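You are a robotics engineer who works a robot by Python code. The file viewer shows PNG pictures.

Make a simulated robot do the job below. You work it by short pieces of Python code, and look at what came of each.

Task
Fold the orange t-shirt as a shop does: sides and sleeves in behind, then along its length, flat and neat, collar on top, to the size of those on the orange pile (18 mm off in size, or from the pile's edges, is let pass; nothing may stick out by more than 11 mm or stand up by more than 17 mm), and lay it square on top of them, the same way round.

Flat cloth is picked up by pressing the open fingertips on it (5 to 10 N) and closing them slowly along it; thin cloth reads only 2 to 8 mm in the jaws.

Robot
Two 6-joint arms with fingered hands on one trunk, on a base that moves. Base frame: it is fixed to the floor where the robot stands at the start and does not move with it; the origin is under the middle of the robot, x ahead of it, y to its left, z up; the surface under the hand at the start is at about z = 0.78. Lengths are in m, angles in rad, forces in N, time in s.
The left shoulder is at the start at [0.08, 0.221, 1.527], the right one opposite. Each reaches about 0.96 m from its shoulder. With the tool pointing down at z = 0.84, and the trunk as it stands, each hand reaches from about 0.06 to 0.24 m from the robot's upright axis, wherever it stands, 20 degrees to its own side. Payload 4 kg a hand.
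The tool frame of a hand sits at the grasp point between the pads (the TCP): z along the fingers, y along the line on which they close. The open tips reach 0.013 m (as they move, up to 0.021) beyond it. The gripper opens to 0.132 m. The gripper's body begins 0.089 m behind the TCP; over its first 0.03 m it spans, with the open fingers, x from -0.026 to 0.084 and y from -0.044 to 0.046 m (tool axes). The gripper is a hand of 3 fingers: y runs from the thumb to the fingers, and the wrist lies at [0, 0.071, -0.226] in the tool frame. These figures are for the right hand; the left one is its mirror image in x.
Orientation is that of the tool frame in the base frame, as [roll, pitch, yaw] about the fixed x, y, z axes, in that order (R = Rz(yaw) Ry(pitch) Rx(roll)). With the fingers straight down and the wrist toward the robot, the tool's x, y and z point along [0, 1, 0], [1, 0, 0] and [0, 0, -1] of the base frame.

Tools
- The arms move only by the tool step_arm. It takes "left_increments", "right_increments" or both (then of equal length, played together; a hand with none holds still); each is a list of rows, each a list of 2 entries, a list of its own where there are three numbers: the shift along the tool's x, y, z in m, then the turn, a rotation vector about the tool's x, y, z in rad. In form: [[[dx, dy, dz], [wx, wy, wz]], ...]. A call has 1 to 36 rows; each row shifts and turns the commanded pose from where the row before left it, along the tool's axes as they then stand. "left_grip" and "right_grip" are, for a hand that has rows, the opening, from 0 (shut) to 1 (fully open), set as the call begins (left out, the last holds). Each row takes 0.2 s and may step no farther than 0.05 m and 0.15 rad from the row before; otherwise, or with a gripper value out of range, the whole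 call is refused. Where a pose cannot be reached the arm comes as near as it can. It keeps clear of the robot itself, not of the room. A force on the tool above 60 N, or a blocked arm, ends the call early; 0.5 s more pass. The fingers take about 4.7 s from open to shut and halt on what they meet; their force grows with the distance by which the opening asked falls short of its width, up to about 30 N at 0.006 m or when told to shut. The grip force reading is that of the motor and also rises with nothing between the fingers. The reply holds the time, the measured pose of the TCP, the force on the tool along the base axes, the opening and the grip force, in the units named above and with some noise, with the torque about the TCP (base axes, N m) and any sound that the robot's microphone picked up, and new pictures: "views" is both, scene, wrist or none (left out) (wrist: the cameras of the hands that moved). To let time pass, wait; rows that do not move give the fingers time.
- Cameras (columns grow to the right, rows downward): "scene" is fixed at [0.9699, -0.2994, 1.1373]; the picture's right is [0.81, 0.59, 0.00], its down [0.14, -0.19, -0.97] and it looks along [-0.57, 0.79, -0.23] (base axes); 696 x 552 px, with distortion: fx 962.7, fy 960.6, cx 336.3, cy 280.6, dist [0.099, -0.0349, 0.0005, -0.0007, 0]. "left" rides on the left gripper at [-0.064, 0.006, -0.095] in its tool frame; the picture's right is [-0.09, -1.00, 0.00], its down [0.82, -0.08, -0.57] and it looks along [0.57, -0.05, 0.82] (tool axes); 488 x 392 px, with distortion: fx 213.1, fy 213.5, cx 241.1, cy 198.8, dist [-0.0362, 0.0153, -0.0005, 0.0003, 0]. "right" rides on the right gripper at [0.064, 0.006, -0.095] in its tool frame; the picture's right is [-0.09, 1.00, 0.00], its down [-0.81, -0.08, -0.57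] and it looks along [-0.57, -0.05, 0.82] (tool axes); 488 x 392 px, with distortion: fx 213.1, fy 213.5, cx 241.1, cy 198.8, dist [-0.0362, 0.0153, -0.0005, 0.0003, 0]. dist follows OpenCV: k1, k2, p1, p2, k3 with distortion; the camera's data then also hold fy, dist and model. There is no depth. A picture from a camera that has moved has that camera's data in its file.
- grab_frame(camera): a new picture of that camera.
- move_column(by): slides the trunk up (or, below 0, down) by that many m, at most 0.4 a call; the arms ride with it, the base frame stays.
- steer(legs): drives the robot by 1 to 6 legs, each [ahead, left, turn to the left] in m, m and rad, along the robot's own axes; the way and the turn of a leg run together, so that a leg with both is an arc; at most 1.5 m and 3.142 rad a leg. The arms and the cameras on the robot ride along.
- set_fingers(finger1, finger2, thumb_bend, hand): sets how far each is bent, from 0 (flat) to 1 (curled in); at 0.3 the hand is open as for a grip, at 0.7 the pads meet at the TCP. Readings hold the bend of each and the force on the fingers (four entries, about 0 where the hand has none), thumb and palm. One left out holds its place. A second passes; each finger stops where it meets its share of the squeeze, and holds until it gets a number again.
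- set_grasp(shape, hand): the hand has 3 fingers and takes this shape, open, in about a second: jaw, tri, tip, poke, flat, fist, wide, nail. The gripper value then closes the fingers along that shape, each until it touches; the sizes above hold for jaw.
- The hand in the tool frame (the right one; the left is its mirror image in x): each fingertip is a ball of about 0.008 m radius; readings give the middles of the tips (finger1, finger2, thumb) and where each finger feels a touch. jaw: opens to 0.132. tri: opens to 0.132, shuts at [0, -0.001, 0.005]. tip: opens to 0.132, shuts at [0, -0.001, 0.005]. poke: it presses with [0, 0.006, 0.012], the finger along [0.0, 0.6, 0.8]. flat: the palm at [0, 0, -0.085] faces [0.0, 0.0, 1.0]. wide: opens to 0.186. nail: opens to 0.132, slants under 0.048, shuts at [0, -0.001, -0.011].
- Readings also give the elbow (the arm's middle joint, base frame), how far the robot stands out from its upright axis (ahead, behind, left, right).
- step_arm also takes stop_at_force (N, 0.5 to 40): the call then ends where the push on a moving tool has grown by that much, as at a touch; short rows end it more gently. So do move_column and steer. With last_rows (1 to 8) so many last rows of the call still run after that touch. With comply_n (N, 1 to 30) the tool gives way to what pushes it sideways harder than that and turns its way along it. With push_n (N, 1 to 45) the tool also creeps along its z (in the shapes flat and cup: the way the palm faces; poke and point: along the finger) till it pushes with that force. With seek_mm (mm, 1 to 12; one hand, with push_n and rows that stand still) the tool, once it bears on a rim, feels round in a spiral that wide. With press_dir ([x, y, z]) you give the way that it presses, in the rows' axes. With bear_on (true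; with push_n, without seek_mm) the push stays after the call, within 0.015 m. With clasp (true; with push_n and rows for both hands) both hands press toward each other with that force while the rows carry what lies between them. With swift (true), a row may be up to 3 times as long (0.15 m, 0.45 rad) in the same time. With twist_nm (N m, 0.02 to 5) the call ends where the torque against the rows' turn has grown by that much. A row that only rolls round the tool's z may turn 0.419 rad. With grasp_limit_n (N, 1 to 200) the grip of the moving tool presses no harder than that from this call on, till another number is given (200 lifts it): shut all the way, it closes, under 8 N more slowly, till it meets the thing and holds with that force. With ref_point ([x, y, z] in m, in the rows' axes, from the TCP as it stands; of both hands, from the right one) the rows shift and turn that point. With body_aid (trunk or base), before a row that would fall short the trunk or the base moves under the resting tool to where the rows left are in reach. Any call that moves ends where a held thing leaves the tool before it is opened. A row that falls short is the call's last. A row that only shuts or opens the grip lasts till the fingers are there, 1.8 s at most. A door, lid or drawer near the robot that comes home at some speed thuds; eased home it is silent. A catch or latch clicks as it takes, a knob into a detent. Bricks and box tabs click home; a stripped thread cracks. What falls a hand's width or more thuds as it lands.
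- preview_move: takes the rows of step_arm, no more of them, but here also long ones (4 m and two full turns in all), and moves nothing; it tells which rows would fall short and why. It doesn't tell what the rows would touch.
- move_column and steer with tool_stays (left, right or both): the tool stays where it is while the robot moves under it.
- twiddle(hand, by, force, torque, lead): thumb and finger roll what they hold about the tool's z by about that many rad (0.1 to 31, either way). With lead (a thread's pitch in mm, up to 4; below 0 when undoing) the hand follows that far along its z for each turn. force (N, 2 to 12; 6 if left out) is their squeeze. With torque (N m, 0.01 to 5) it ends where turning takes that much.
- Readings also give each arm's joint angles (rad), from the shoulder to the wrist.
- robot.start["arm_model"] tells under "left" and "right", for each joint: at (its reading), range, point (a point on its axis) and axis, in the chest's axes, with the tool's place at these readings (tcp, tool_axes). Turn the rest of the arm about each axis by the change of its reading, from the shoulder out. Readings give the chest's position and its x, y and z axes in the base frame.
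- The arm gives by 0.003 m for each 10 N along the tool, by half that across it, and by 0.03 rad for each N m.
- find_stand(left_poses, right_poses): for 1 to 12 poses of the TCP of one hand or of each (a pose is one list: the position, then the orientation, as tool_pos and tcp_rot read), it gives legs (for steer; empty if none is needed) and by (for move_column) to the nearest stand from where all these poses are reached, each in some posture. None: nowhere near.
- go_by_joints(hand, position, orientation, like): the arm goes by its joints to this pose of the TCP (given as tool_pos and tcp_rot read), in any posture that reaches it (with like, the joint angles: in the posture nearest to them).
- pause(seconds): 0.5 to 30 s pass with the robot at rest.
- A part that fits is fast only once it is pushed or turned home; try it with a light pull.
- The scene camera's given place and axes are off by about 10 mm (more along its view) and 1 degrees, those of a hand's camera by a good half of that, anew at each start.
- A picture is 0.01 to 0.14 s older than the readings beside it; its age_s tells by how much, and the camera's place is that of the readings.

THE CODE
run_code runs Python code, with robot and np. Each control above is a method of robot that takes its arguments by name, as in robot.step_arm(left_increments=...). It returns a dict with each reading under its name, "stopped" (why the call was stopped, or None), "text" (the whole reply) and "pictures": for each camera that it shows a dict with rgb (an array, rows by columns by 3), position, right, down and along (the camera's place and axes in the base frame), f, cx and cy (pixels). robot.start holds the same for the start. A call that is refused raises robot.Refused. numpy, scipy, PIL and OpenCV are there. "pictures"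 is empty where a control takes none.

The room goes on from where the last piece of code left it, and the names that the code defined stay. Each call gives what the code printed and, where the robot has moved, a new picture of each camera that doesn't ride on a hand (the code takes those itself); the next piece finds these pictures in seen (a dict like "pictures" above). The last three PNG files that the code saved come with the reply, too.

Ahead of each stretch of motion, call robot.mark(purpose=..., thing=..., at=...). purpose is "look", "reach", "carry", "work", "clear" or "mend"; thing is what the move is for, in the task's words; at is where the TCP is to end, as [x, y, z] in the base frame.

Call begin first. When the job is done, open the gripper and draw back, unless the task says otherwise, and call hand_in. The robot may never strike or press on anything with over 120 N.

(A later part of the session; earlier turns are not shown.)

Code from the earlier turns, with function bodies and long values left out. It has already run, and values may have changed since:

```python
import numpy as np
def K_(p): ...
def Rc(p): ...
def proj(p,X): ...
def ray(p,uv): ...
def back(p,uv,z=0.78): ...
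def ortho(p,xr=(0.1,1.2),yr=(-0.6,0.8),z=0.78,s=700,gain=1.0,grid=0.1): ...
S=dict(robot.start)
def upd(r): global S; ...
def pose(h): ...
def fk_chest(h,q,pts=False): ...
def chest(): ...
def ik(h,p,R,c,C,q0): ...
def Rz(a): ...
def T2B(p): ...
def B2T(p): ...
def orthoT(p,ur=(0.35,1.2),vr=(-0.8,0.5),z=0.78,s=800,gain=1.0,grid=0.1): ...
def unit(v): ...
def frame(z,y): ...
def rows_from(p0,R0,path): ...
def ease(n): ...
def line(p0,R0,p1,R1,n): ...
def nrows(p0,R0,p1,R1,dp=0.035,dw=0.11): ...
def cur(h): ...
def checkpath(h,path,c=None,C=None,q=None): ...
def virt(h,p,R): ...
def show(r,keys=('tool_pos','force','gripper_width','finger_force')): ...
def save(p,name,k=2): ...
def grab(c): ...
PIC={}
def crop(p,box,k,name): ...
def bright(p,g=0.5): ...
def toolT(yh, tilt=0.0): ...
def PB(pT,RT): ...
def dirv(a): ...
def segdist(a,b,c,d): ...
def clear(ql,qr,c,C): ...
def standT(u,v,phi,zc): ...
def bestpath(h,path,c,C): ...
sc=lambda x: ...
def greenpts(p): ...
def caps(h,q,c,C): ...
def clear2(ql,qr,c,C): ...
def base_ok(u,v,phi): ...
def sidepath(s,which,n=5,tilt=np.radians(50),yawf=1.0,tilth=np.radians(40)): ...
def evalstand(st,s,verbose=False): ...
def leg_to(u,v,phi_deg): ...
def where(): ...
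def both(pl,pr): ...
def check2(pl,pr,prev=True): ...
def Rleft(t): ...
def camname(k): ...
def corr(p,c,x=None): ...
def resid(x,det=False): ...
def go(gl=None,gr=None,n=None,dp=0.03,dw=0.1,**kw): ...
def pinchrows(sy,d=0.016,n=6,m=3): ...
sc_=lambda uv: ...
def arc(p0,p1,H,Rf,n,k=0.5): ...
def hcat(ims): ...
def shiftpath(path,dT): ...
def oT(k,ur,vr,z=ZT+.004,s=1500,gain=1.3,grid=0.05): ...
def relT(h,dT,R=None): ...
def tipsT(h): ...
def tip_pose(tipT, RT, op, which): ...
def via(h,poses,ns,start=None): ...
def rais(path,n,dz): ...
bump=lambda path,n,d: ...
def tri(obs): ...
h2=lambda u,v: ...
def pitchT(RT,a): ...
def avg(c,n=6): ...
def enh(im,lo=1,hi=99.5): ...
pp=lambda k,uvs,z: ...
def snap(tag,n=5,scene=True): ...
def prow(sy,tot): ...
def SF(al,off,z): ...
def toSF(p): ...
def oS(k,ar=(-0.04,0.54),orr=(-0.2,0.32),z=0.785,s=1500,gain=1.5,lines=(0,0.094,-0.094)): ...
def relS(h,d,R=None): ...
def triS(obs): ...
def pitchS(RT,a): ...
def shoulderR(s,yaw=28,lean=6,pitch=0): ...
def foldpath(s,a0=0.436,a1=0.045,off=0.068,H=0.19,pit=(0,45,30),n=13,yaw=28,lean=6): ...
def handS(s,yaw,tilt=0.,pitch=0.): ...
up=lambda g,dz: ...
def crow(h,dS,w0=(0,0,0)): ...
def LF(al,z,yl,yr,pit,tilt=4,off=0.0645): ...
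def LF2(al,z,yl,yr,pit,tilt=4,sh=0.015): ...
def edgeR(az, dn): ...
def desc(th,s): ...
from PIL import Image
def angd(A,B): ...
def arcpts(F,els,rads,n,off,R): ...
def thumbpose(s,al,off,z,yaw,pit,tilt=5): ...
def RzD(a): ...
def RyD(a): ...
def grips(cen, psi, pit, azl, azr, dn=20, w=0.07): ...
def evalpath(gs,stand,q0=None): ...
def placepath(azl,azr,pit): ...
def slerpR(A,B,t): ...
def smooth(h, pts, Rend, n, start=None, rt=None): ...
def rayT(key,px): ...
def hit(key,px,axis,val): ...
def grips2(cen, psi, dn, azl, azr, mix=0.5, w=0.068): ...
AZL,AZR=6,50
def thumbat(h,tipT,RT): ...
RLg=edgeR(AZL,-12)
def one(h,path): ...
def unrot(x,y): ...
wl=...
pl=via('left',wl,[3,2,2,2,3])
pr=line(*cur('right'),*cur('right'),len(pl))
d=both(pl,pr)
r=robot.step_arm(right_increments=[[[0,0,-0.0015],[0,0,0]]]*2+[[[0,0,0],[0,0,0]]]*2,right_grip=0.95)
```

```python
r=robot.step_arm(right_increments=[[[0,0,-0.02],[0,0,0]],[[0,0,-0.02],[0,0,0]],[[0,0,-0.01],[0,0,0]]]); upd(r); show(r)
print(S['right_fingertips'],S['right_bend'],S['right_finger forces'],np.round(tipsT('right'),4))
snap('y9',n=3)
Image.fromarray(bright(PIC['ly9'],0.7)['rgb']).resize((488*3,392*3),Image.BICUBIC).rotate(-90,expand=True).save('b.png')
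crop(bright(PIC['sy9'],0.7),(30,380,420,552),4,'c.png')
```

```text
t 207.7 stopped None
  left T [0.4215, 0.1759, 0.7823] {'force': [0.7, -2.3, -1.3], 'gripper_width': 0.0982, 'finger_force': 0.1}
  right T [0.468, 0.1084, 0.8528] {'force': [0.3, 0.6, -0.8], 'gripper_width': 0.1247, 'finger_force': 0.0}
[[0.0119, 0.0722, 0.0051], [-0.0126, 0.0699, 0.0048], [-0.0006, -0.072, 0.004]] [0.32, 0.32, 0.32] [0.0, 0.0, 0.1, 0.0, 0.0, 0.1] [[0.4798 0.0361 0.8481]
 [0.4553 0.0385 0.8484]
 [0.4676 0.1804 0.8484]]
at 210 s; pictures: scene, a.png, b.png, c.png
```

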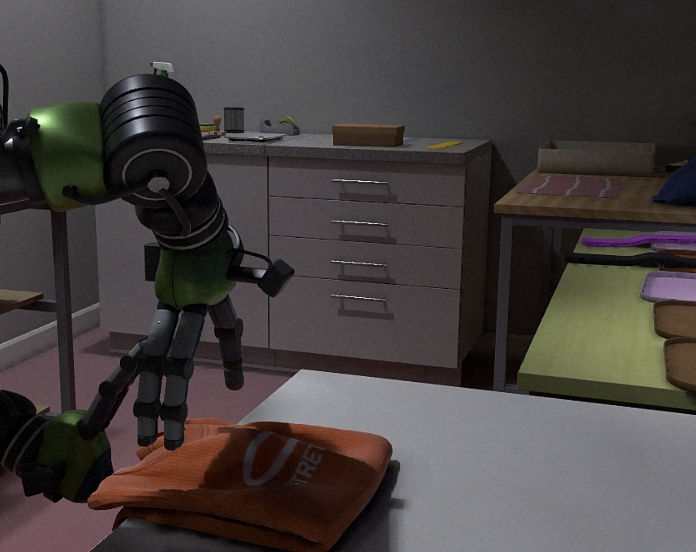

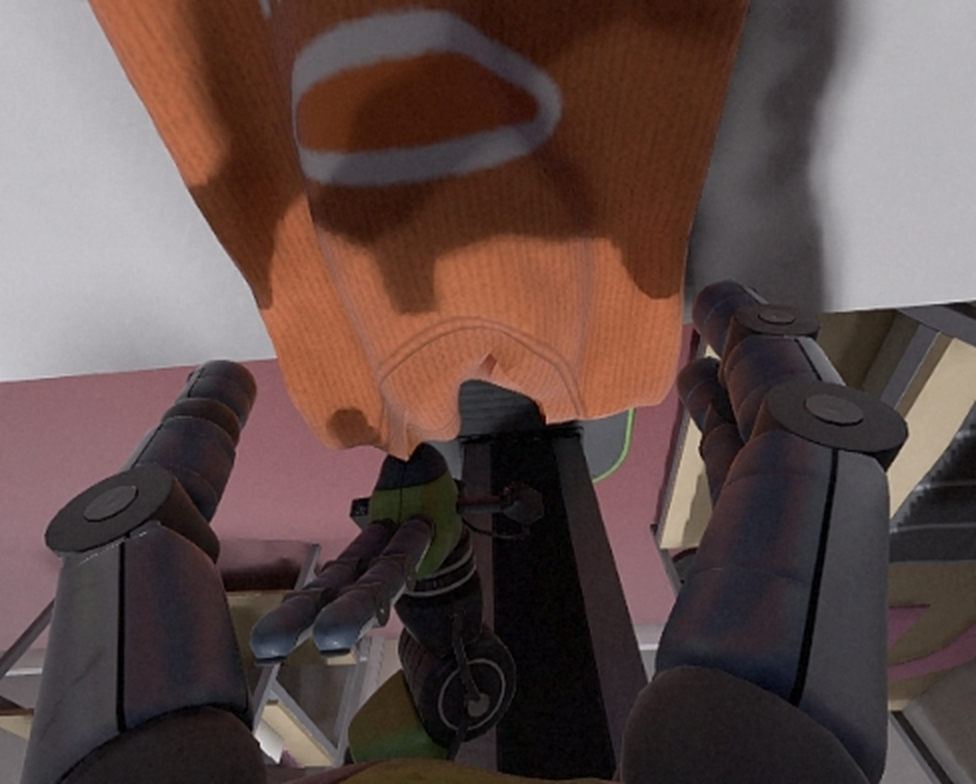

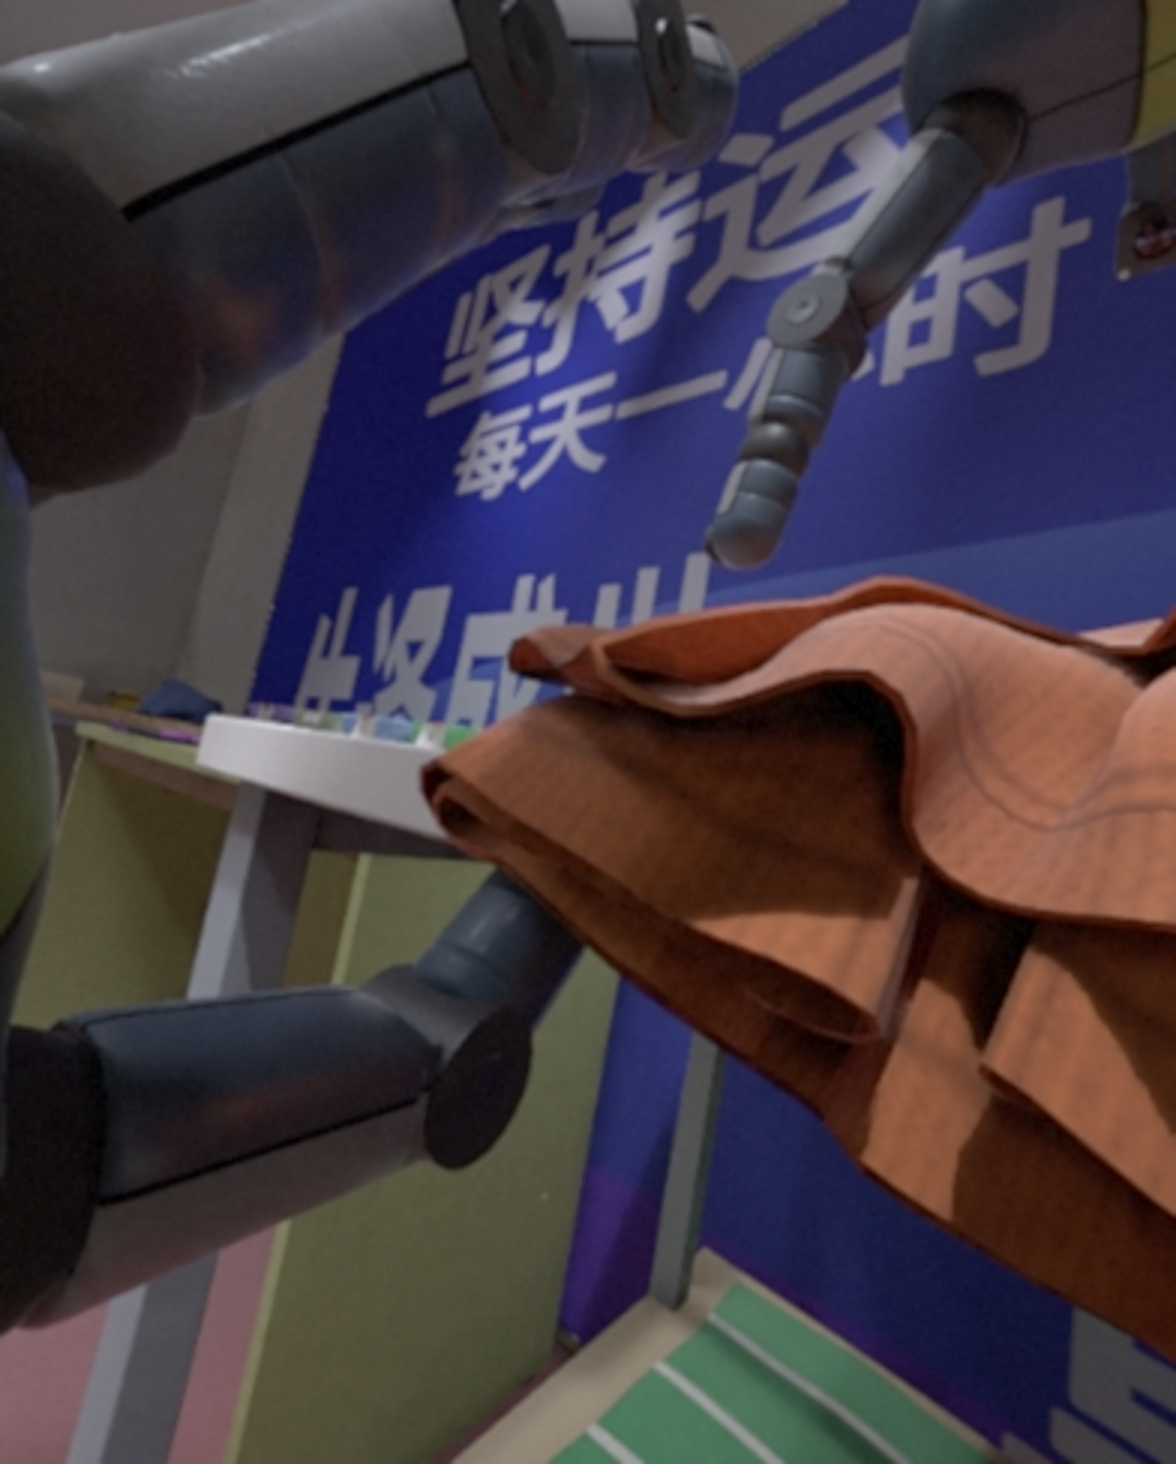

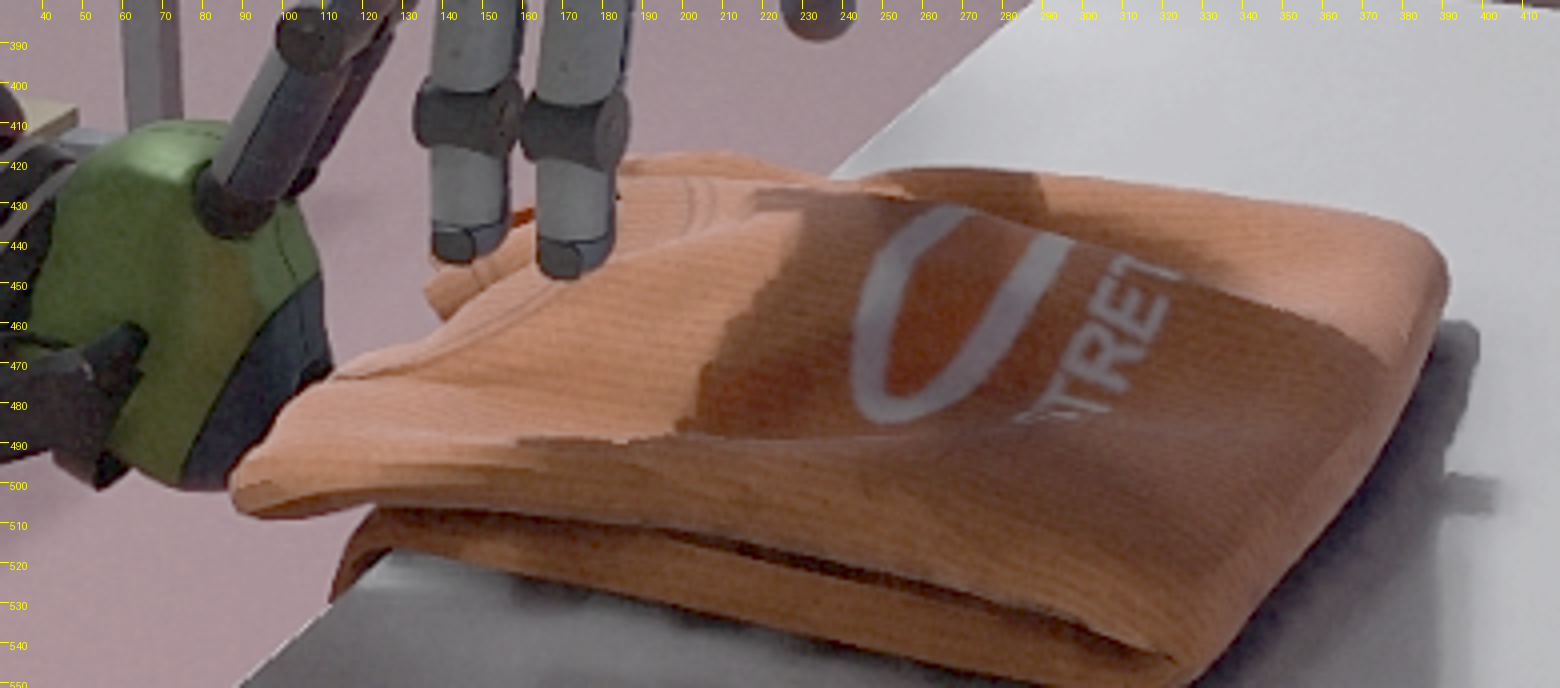

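```python
ims=[oT('ry9',(0.36,0.62),(-0.02,0.24),z=0.80,s=2300,gain=1.5),oT('ry3',(0.36,0.62),(-0.02,0.24),z=0.80,s=2300,gain=1.5),oT('sy9',(0.36,0.62),(-0.02,0.24),z=0.79,s=2300,gain=1.5)]
hcat(ims).save('a.png')
for k,px in (('sy9',(127,517)),('sy9',(200,530)),('sy9',(290,548)),('sy3',(119,524)),('sy3',(200,537)),('sy3',(280,550))):
    print(k,px,hit(k,px,2,0.782))
print('R shoulder',tri([('sy9',(88,501)),('ry9',(333,201))]))
print('L shoulder',tri([('ly9',unrot(515,645)),('ry9',(163,223))]))
print('L neck',tri([('ly9',unrot(598,655)),('ry9',(203,229)),('sy9',(136,452))]))
print('R neck',tri([('sy9',(113,473)),('ry9',(273,211))]))
```

```text
sy9 (127, 517) [0.439 0.022 0.782]
sy9 (200, 530) [0.504 0.02  0.782]
sy9 (290, 548) [0.58  0.015 0.782]
sy3 (119, 524) [0.439 0.009 0.782]
sy3 (200, 537) [0.509 0.009 0.782]
sy3 (280, 550) [0.574 0.01  0.782]
R shoulder (array([0.4048, 0.0221, 0.7899]), [0.0006, 0.0006])
L shoulder (array([0.4005, 0.187 , 0.7965]), [0.0006, 0.0006])
L neck (array([0.3775, 0.1496, 0.7833]), [0.0038, 0.0044, 0.0053])
R neck (array([0.3951, 0.0786, 0.7878]), [0.0019, 0.0019])
at 210 s; pictures: a.png
```

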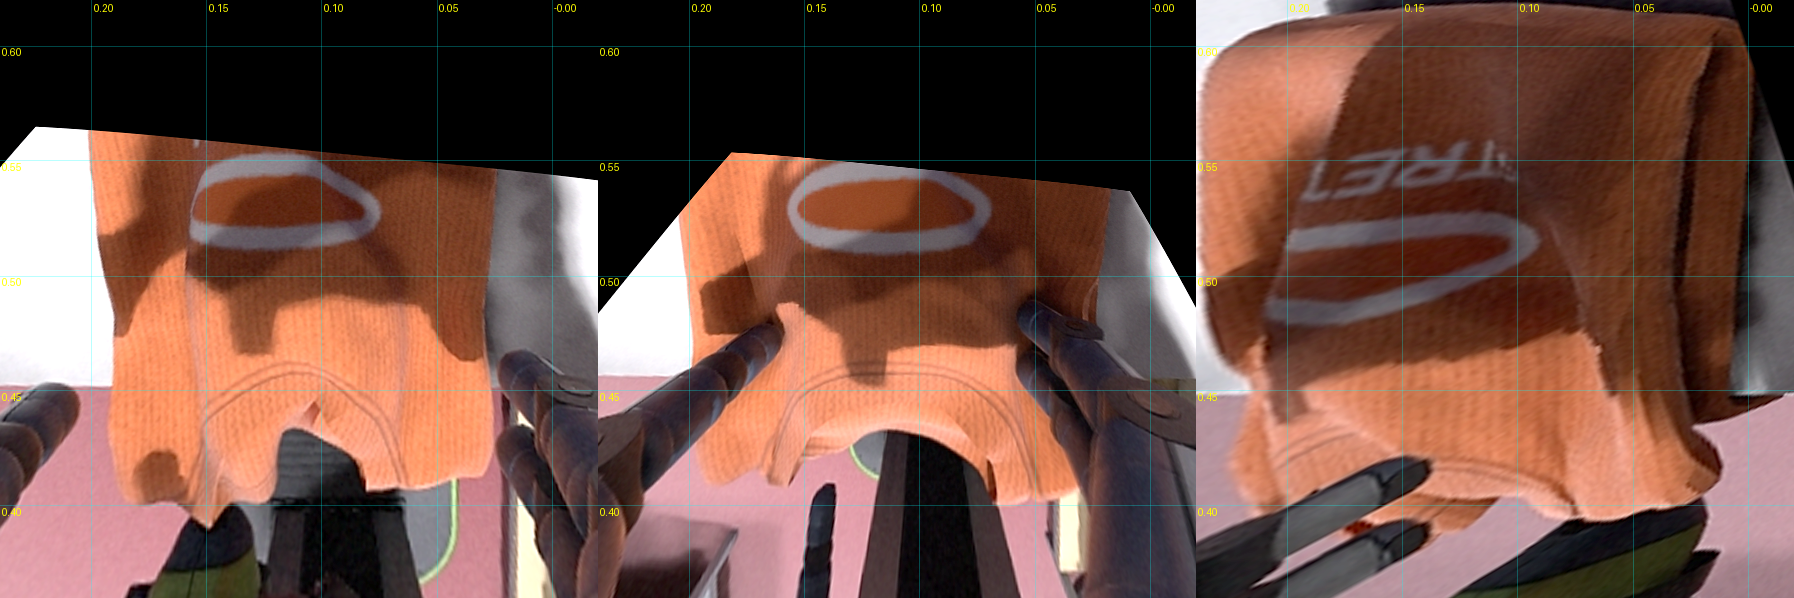

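```python
g=thumbat('left',(0.428,0.172,0.774),edgeR(AZL,-6))
robot.mark(purpose="reach", thing="orange t-shirt: folded packet, left corner", at=[float(x) for x in g[0]])
r=robot.step_arm(**one('left',line(*cur('left'),*g,2))); upd(r)
r=robot.set_fingers(finger1=0.74,finger2=0.74,hand='left'); upd(r); show(r)
print(S['left_fingertips'],S['left_bend'],S['left_finger forces'],np.round(tipsT('left'),4))
snap('z0',n=3)
Image.fromarray(bright(PIC['lz0'],0.7)['rgb']).resize((488*3,392*3),Image.BICUBIC).rotate(-90,expand=True).save('b.png')
crop(bright(PIC['sz0'],0.7),(30,380,420,552),4,'c.png')
```

```text
t 212.9 stopped None
  left T [0.4226, 0.1712, 0.7838] {'force': [0.0, -2.8, -0.9], 'gripper_width': 0.02, 'finger_force': 0.0}
  right T [0.468, 0.1084, 0.8528] {'force': [0.4, 0.5, -1.0], 'gripper_width': 0.1251, 'finger_force': 0.0}
[[-0.0115, 0.0231, 0.0096], [0.0117, 0.0215, 0.0109], [0.0007, -0.0105, 0.0045]] [0.59, 0.6, 0.69] [0.0, 0.0, 0.1, 0.0, 0.1, 0.0] [[0.4309 0.1606 0.8078]
 [0.4298 0.1838 0.8063]
 [0.4281 0.1724 0.7738]]
at 215 s; pictures: scene, a.png, b.png, c.png
```

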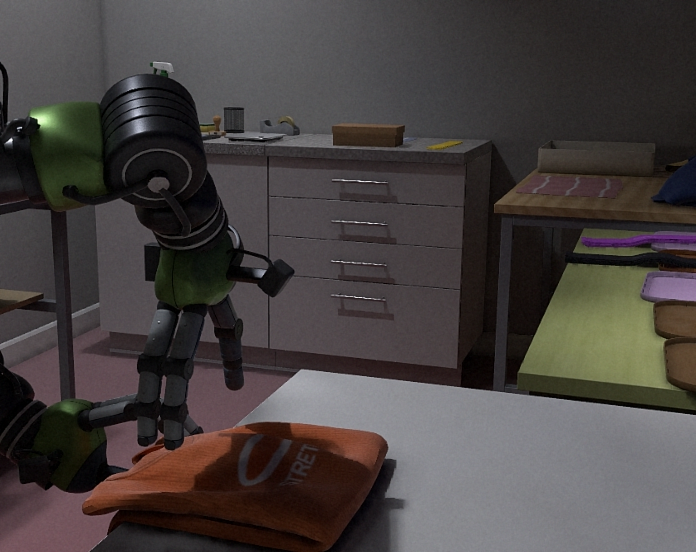

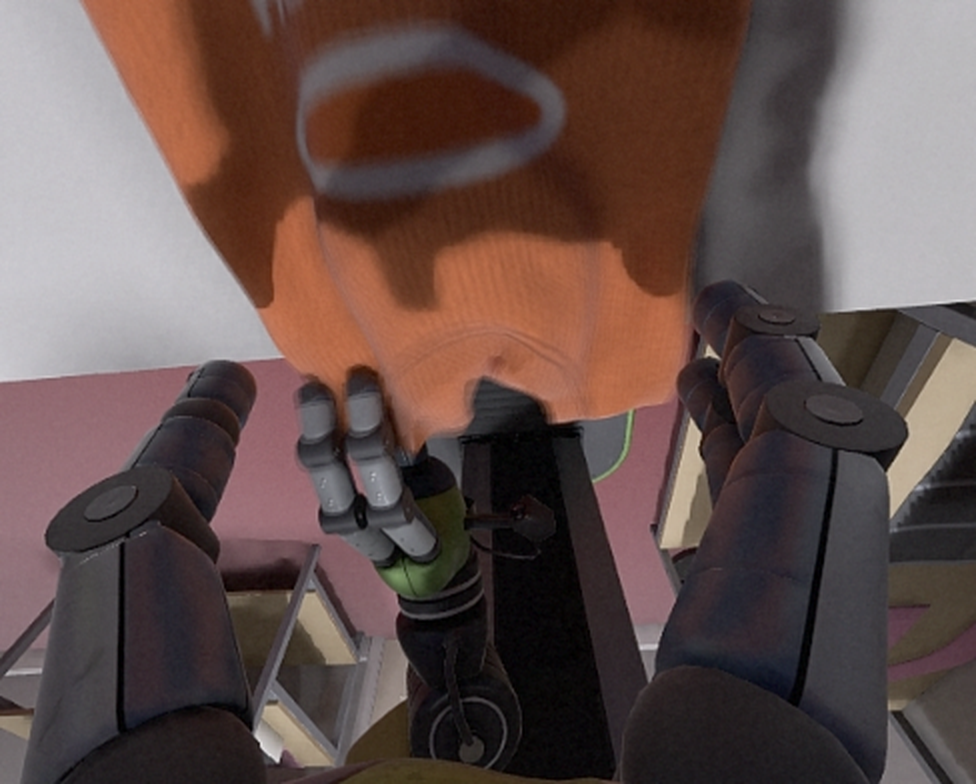

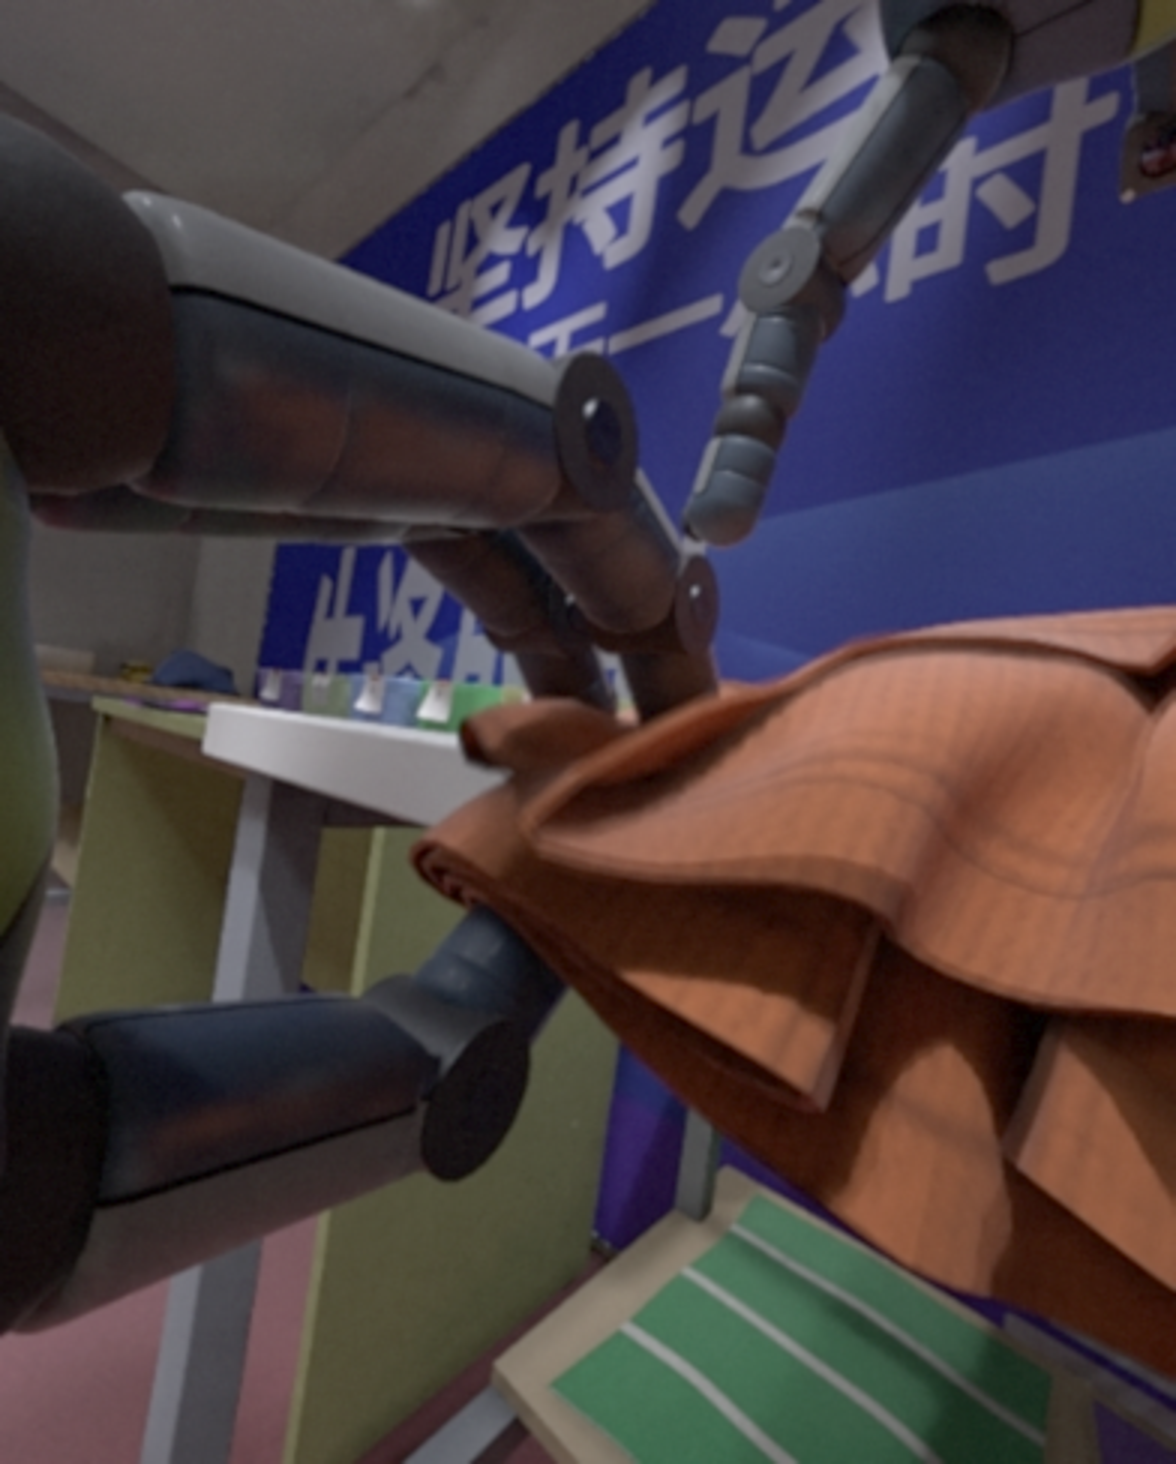

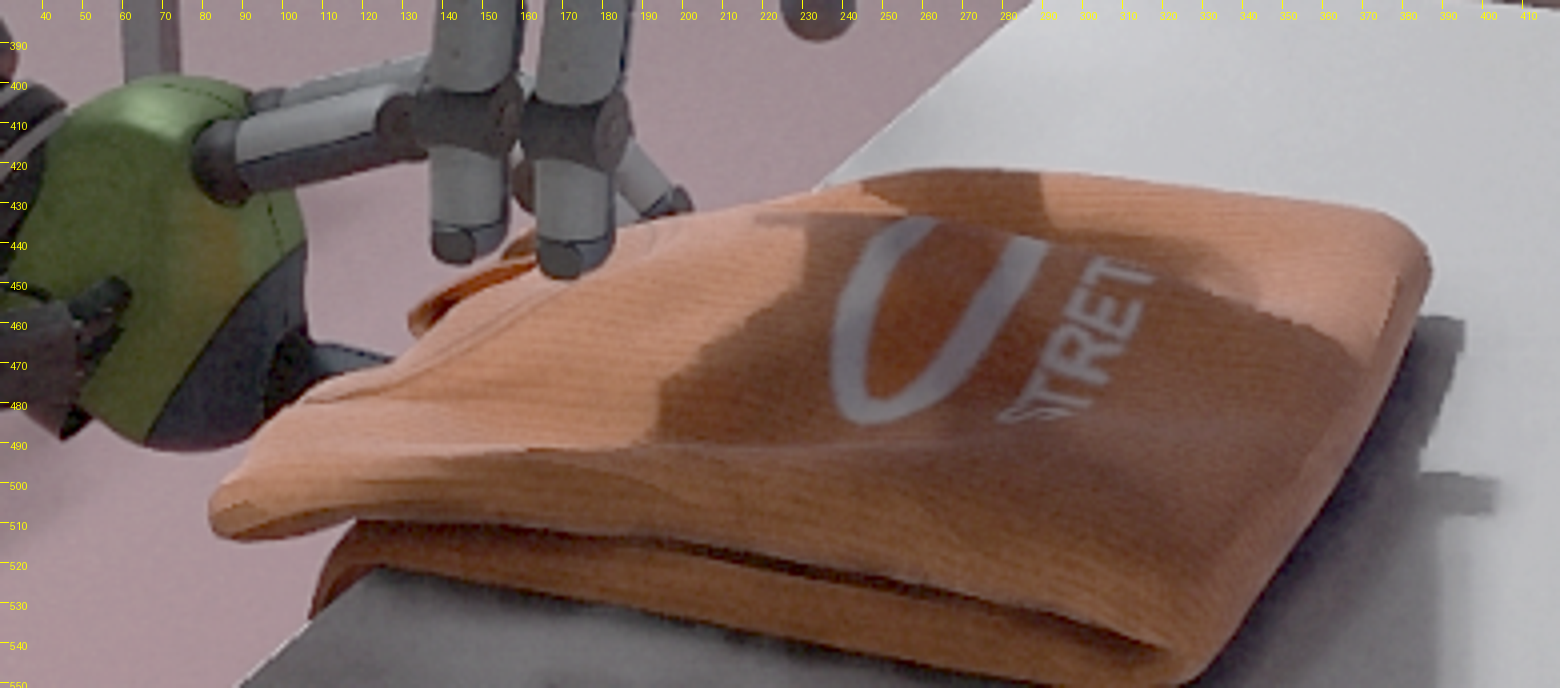

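```python
r=robot.grab_frame(camera='left'); print([k for k in r.keys()][:8])
if 'left_fingertips' in r: print(r['left_fingertips'],r['left_finger forces'],r['left_gripper_width'])
snap('z1',n=4)
Image.fromarray(bright(PIC['lz1'],0.7)['rgb']).resize((488*3,392*3),Image.BICUBIC).rotate(-90,expand=True).save('b.png')
TH_=np.array([0.0007,-0.0105,0.0045])
def thumbat2(tipT,RT): return PB(np.array(tipT)-RT@TH_,RT)
RRg=edgeR(AZR,-4)
gpre=thumbat2((0.385,0.0,0.716),RRg)
tp=B2T(gpre[0]); print(tp,angd(cur('right')[1],gpre[1]))
pr=smooth('right',[(0.445,0.02,0.875),(0.38,-0.035,0.825),(0.372,-0.02,0.755),tuple(tp)],gpre[1],18,rt=lambda t:min(1,t*1.1))
wr=[thumbat2(p,RRg) for p in ((0.432,0.037,0.718),(0.441,0.039,0.736),(0.431,0.039,0.746),(0.428,0.039,0.758),(0.428,0.039,0.774))]
pr2=via('right',wr,[3,2,2,2,3],start=pr[-1])
check2(line(*cur('left'),*cur('left'),len(pr+pr2)),pr+pr2)
c,C=standT(0.008,0.075,0,1.422)
for o in checkpath('right',pr+pr2,c,C)[::2]: print(np.round(o[0],2),round(o[2],2))
```

```text
['stopped', 'text', 'taken', 'pictures']
[ 0.38217993 -0.00444984  0.72616052] 152.92837549083197
err 0.0 0.0 margin 0.84 0.5 clear [0.06 0.07 0.09 0.1  0.11 0.11 0.11 0.11 0.11 0.1  0.1  0.09 0.09 0.08 0.08 0.07 0.07 0.07 0.07 0.07 0.06 0.06 0.05 0.05 0.05 0.05 0.05 0.05 0.05 0.05]
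end q [-0.95 -0.31  1.28 -1.26 -0.86  1.89] [-0.02 -0.31  1.32  1.23 -0.7  -1.73]
right hand would fall short: row 14, 15, 16, 17 (row 14: the arm would meet the robot's body; short by 0.018 m and 0.175 rad; another posture of the arm reaches the last pose; with body_aid the robot looks for a place from which the rows are in reach)
left fingertips at the last pose, as now bent (base frame): [[0.348, 0.294, 0.791], [0.337, 0.315, 0.79], [0.346, 0.306, 0.772]]
right fingertips at the last pose, as now bent (base frame): [[0.378, 0.18, 0.855], [0.4, 0.172, 0.855], [0.392, 0.185, 0.713]]
[-0.45  0.08  0.    1.69  0.58 -1.45  1.95] 0.56
[-0.46 -0.02  0.    1.83  0.51 -1.47  1.72] 0.54
[-0.45 -0.17  0.    1.97  0.42 -1.42  1.41] 0.58
[-0.41 -0.37  0.    2.06  0.38 -1.26  0.99] 0.5
[-0.3  -0.55  0.    2.03  0.43 -1.    0.43] 0.53
[-0.07 -0.62  0.    1.86  0.69 -0.82 -0.39] 0.53
[ 0.2  -0.55  0.    1.6   0.99 -0.85 -1.24] 0.61
[ 0.31 -0.39  0.    1.3   1.19 -0.9  -1.86] 0.76
[ 0.26 -0.29  0.    1.1   1.31 -0.86 -2.09] 0.86
[ 0.13 -0.23  0.    1.02  1.4  -0.76 -2.09] 0.91
[-0.02 -0.17  0.    0.97  1.47 -0.66 -2.04] 0.94
[-0.02 -0.19  0.    1.07  1.38 -0.67 -1.92] 0.96
[-0.03 -0.24  0.    1.16  1.34 -0.67 -1.87] 0.91
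[-0.03 -0.27  0.    1.23  1.29 -0.68 -1.81] 0.88
[-0.03 -0.29  0.    1.28  1.25 -0.69 -1.75] 0.86
at 221 s; pictures: scene, a.png, b.png
```

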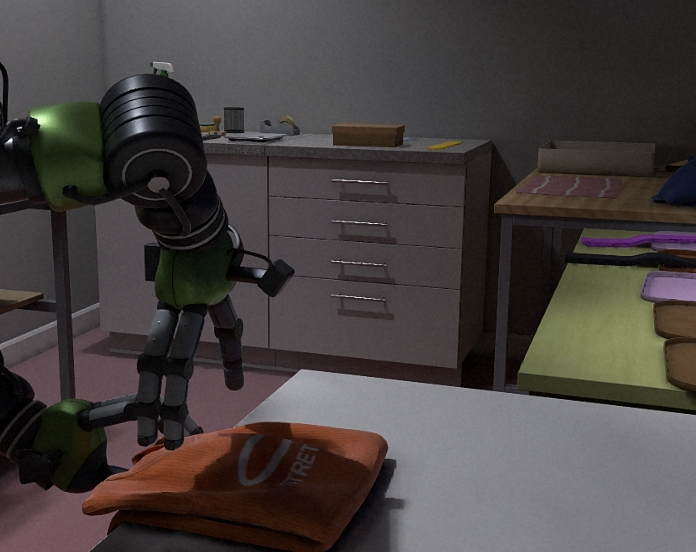

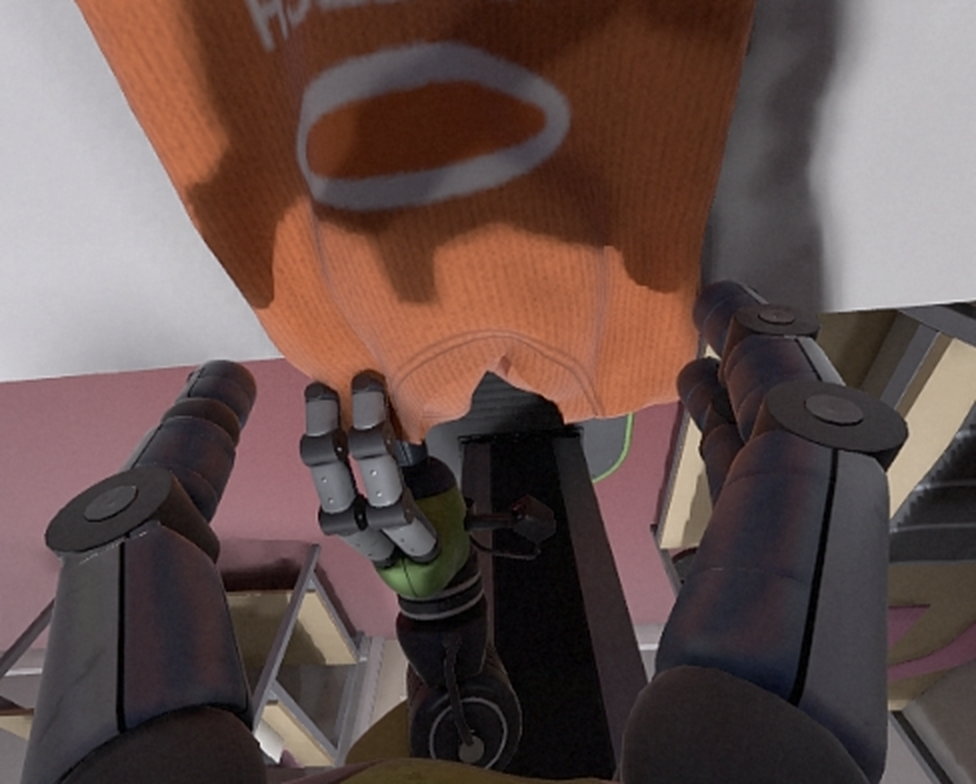

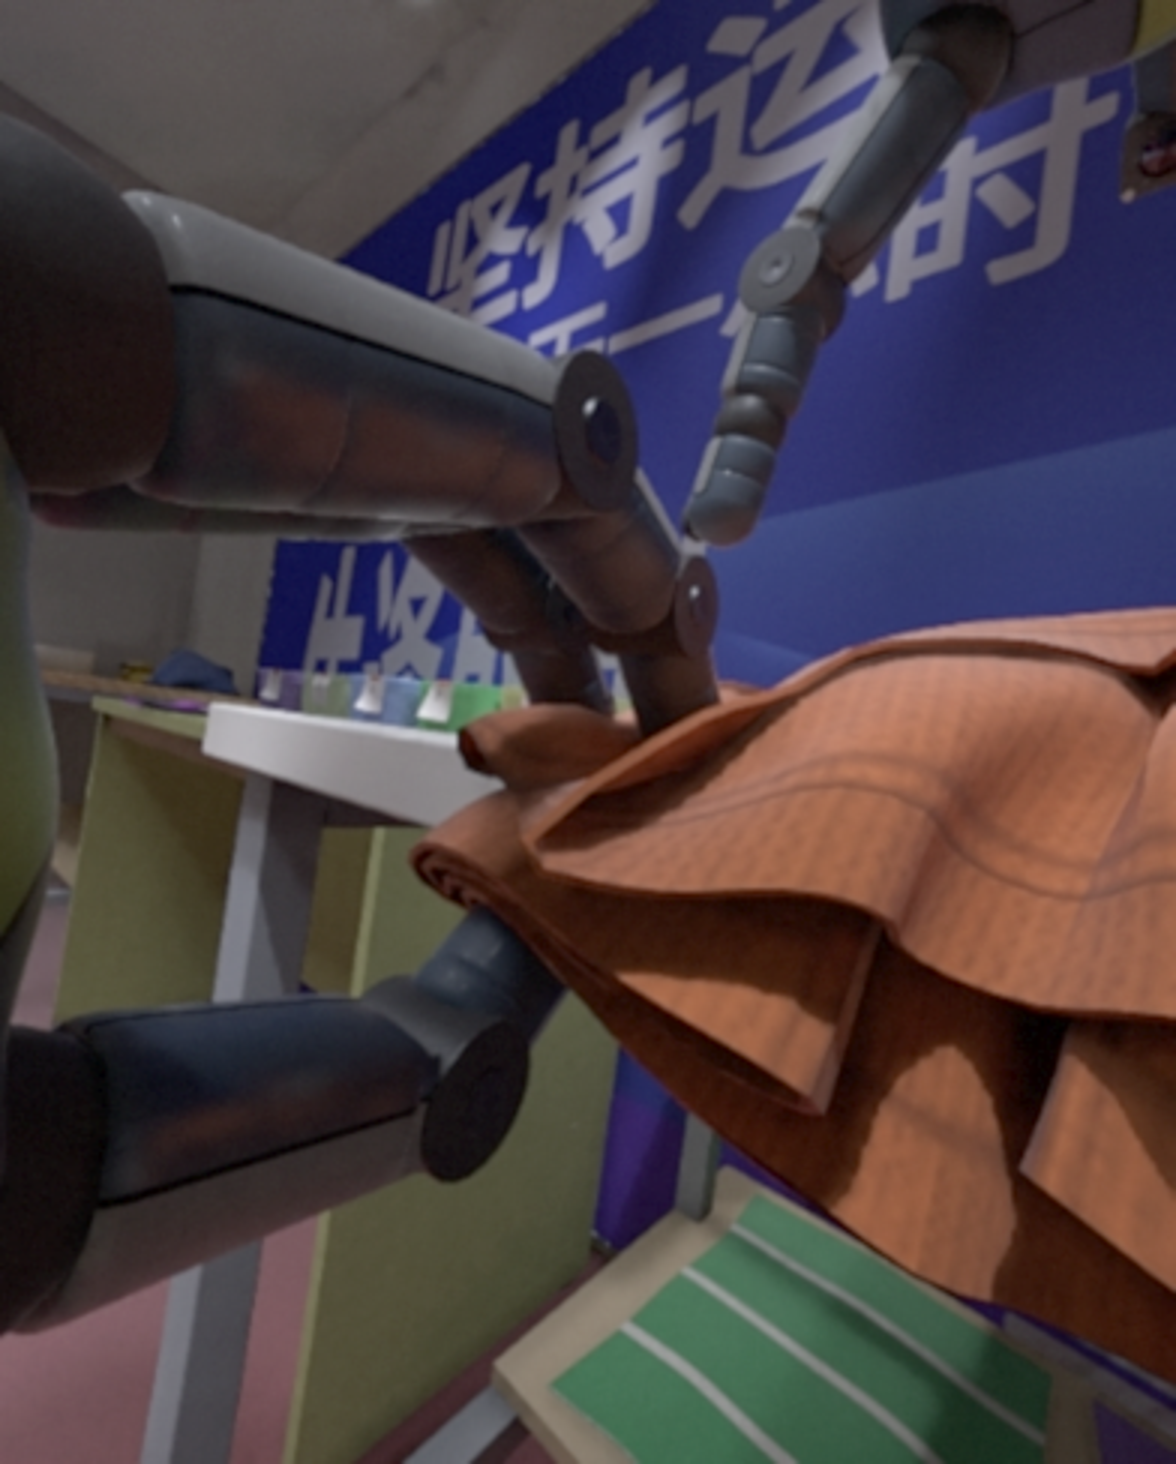

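```python
AZR=47
RRg=edgeR(AZR,-4)
gpre=thumbat2((0.392,0.012,0.716),edgeR(42,0))
tp=B2T(gpre[0]); print(tp,angd(cur('right')[1],gpre[1]))
pr=smooth('right',[(0.445,0.03,0.875),(0.385,-0.015,0.825),(0.375,-0.005,0.76),tuple(tp)],gpre[1],22)
wr=[thumbat2(p,RRg) for p in ((0.432,0.037,0.718),(0.441,0.039,0.736),(0.431,0.039,0.746),(0.428,0.039,0.758),(0.428,0.039,0.774))]
pr2=via('right',wr,[3,2,2,2,3],start=pr[-1])
check2(line(*cur('left'),*cur('left'),len(pr+pr2)),pr+pr2)
for o,g in list(zip(checkpath('right',pr+pr2,c,C),pr+pr2))[::2]:
    p=B2T(g[0]);R=RzD(-19.7)@g[1]
    print(np.round(o[0],2),round(o[2],2),'f',np.round(p+R@[0,0.072,0.005],3),'th',np.round(p+R@[0,-0.072,0.004],3),'cam',np.round(p+R@[0.075,0.006,-0.095],3))
```

```text
[0.38912424 0.00846871 0.7265    ] 146.46833711911466
err 0.0 0.0 margin 0.84 0.5 clear [0.06 0.07 0.08 0.09 0.1  0.11 0.11 0.11 0.11 0.1  0.09 0.09 0.08 0.08 0.07 0.07 0.06 0.06 0.06 0.06 0.06 0.07 0.07 0.06 0.06 0.05 0.05 0.04 0.04 0.04 0.04
 0.04 0.04 0.04]
end q [-0.95 -0.31  1.28 -1.26 -0.86  1.89] [-0.07 -0.33  1.33  1.26 -0.62 -1.69]
every row is in reach
left fingertips at the last pose, as now bent (base frame): [[0.348, 0.294, 0.791], [0.337, 0.315, 0.79], [0.346, 0.306, 0.772]]
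right fingertips at the last pose, as now bent (base frame): [[0.377, 0.181, 0.855], [0.399, 0.172, 0.855], [0.392, 0.185, 0.713]]
[-0.45  0.1   0.    1.67  0.59 -1.45  1.98] 0.56 f [0.471 0.028 0.854] th [0.464 0.172 0.85 ] cam [0.537 0.1   0.955]
[-0.46  0.03  0.    1.78  0.53 -1.48  1.84] 0.52 f [0.476 0.009 0.867] th [0.452 0.151 0.854] cam [0.52  0.094 0.971]
[-0.46 -0.06  0.    1.89  0.46 -1.5   1.64] 0.51 f [ 0.48  -0.011  0.882] th [0.439 0.124 0.855] cam [0.495 0.086 0.984]
[-0.47 -0.18  0.    1.99  0.39 -1.45  1.41] 0.56 f [ 0.478 -0.029  0.894] th [0.421 0.095 0.849] cam [0.459 0.074 0.989]
[-0.47 -0.33  0.    2.06  0.32 -1.32  1.14] 0.51 f [ 0.467 -0.042  0.899] th [0.398 0.065 0.832] cam [0.413 0.061 0.978]
[-0.47 -0.48  0.    2.05  0.28 -1.11  0.85] 0.52 f [ 0.447 -0.049  0.894] th [0.374 0.039 0.806] cam [0.361 0.047 0.952]
[-0.45 -0.58  0.    1.96  0.28 -0.86  0.52] 0.57 f [ 0.426 -0.047  0.881] th [0.357 0.019 0.773] cam [0.315 0.035 0.913]
[-0.39 -0.6   0.    1.8   0.39 -0.62  0.1 ] 0.55 f [ 0.409 -0.036  0.861] th [0.351 0.009 0.738] cam [0.282 0.025 0.866]
[-0.28 -0.56  0.    1.61  0.67 -0.47 -0.5 ] 0.59 f [ 0.398 -0.021  0.84 ] th [0.356 0.006 0.705] cam [0.264 0.017 0.819]
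[-0.16 -0.48  0.    1.42  1.05 -0.45 -1.17] 0.67 f [ 0.394 -0.006  0.821] th [0.369 0.007 0.68 ] cam [0.26  0.01  0.778]
[-0.06 -0.38  0.    1.25  1.32 -0.5  -1.69] 0.77 f [0.393 0.007 0.805] th [0.385 0.01  0.661] cam [0.265 0.004 0.745]
[-0.04 -0.29  0.    1.12  1.45 -0.55 -1.93] 0.86 f [0.405 0.019 0.799] th [0.406 0.021 0.655] cam [0.282 0.005 0.731]
[-0.06 -0.19  0.    0.99  1.53 -0.59 -2.04] 0.96 f [0.429 0.033 0.8  ] th [0.435 0.039 0.657] cam [0.309 0.014 0.728]
[-0.07 -0.21  0.    1.09  1.43 -0.59 -1.9 ] 0.94 f [0.438 0.035 0.818] th [0.444 0.041 0.675] cam [0.318 0.016 0.746]
[-0.07 -0.26  0.    1.17  1.38 -0.6  -1.85] 0.89 f [0.428 0.035 0.828] th [0.434 0.041 0.685] cam [0.308 0.016 0.756]
[-0.07 -0.29  0.    1.24  1.33 -0.6  -1.78] 0.86 f [0.425 0.035 0.84 ] th [0.431 0.041 0.697] cam [0.305 0.016 0.768]
[-0.07 -0.31  0.    1.3   1.28 -0.61 -1.72] 0.84 f [0.425 0.035 0.851] th [0.431 0.041 0.707] cam [0.305 0.016 0.778]
at 221 s; pictures: scene
```

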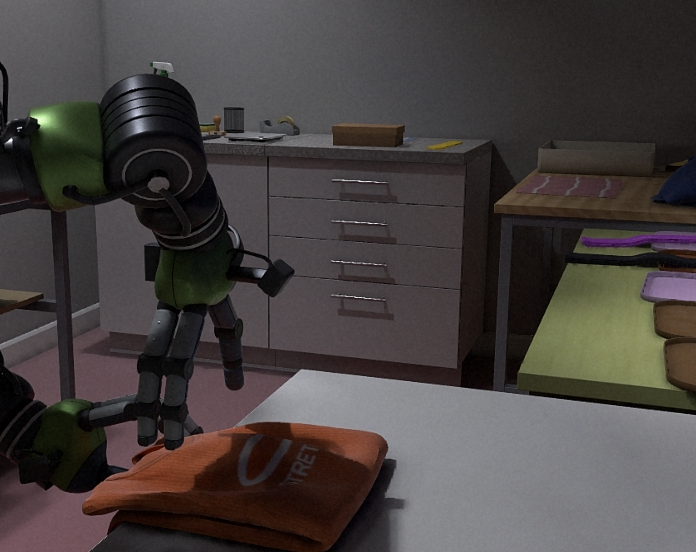

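```python
robot.mark(purpose="reach", thing="orange t-shirt: folded packet, right corner", at=[float(x) for x in pr2[-1][0]])
r=robot.step_arm(**one('right',pr[:13])); upd(r)
r=robot.set_fingers(finger1=0.02,finger2=0.02,thumb_bend=0.7,hand='right'); upd(r)
r=robot.step_arm(**one('right',pr[13:])); upd(r); show(r)
print(S['left_fingertips'],S['left_bend'],S['left_finger forces'],np.round(tipsT('left'),4))
print(S['right_fingertips'],S['right_bend'],np.round(tipsT('right'),4))
snap('z2',n=4)
Image.fromarray(bright(PIC['rz2'],0.7)['rgb']).resize((488*3,392*3),Image.BICUBIC).rotate(90,expand=True).save('a.png')
Image.fromarray(bright(PIC['lz2'],0.7)['rgb']).resize((488*2,392*2),Image.BICUBIC).rotate(-90,expand=True).save('b.png')
```

```text
t 228.2 stopped None
  left T [0.4223, 0.1708, 0.7841] {'force': [0.0, -2.8, -0.4], 'gripper_width': 0.0082, 'finger_force': 0.1}
  right T [0.3894, 0.0084, 0.7265] {'force': [0.2, 0.7, 0.0], 'gripper_width': 0.0979, 'finger_force': 0.2}
[[-0.0122, 0.0075, 0.0023], [0.0124, 0.006, 0.0018], [0.0001, -0.0125, 0.005]] [0.71, 0.71, 0.69] [0.0, 0.0, 0.0, 0.0, 0.0, 0.0] [[0.4251 0.1589 0.7919]
 [0.4221 0.1833 0.7902]
 [0.4286 0.1716 0.7722]]
[[0.0124, 0.1024, -0.0114], [-0.0117, 0.1017, -0.0114], [0.0005, -0.0096, 0.0041]] [0.02, 0.02, 0.7] [[ 0.3725  0.0099  0.8289]
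 [ 0.3887 -0.008   0.8282]
 [ 0.3922  0.0115  0.7169]]
at 228 s; pictures: scene, a.png, b.png
```

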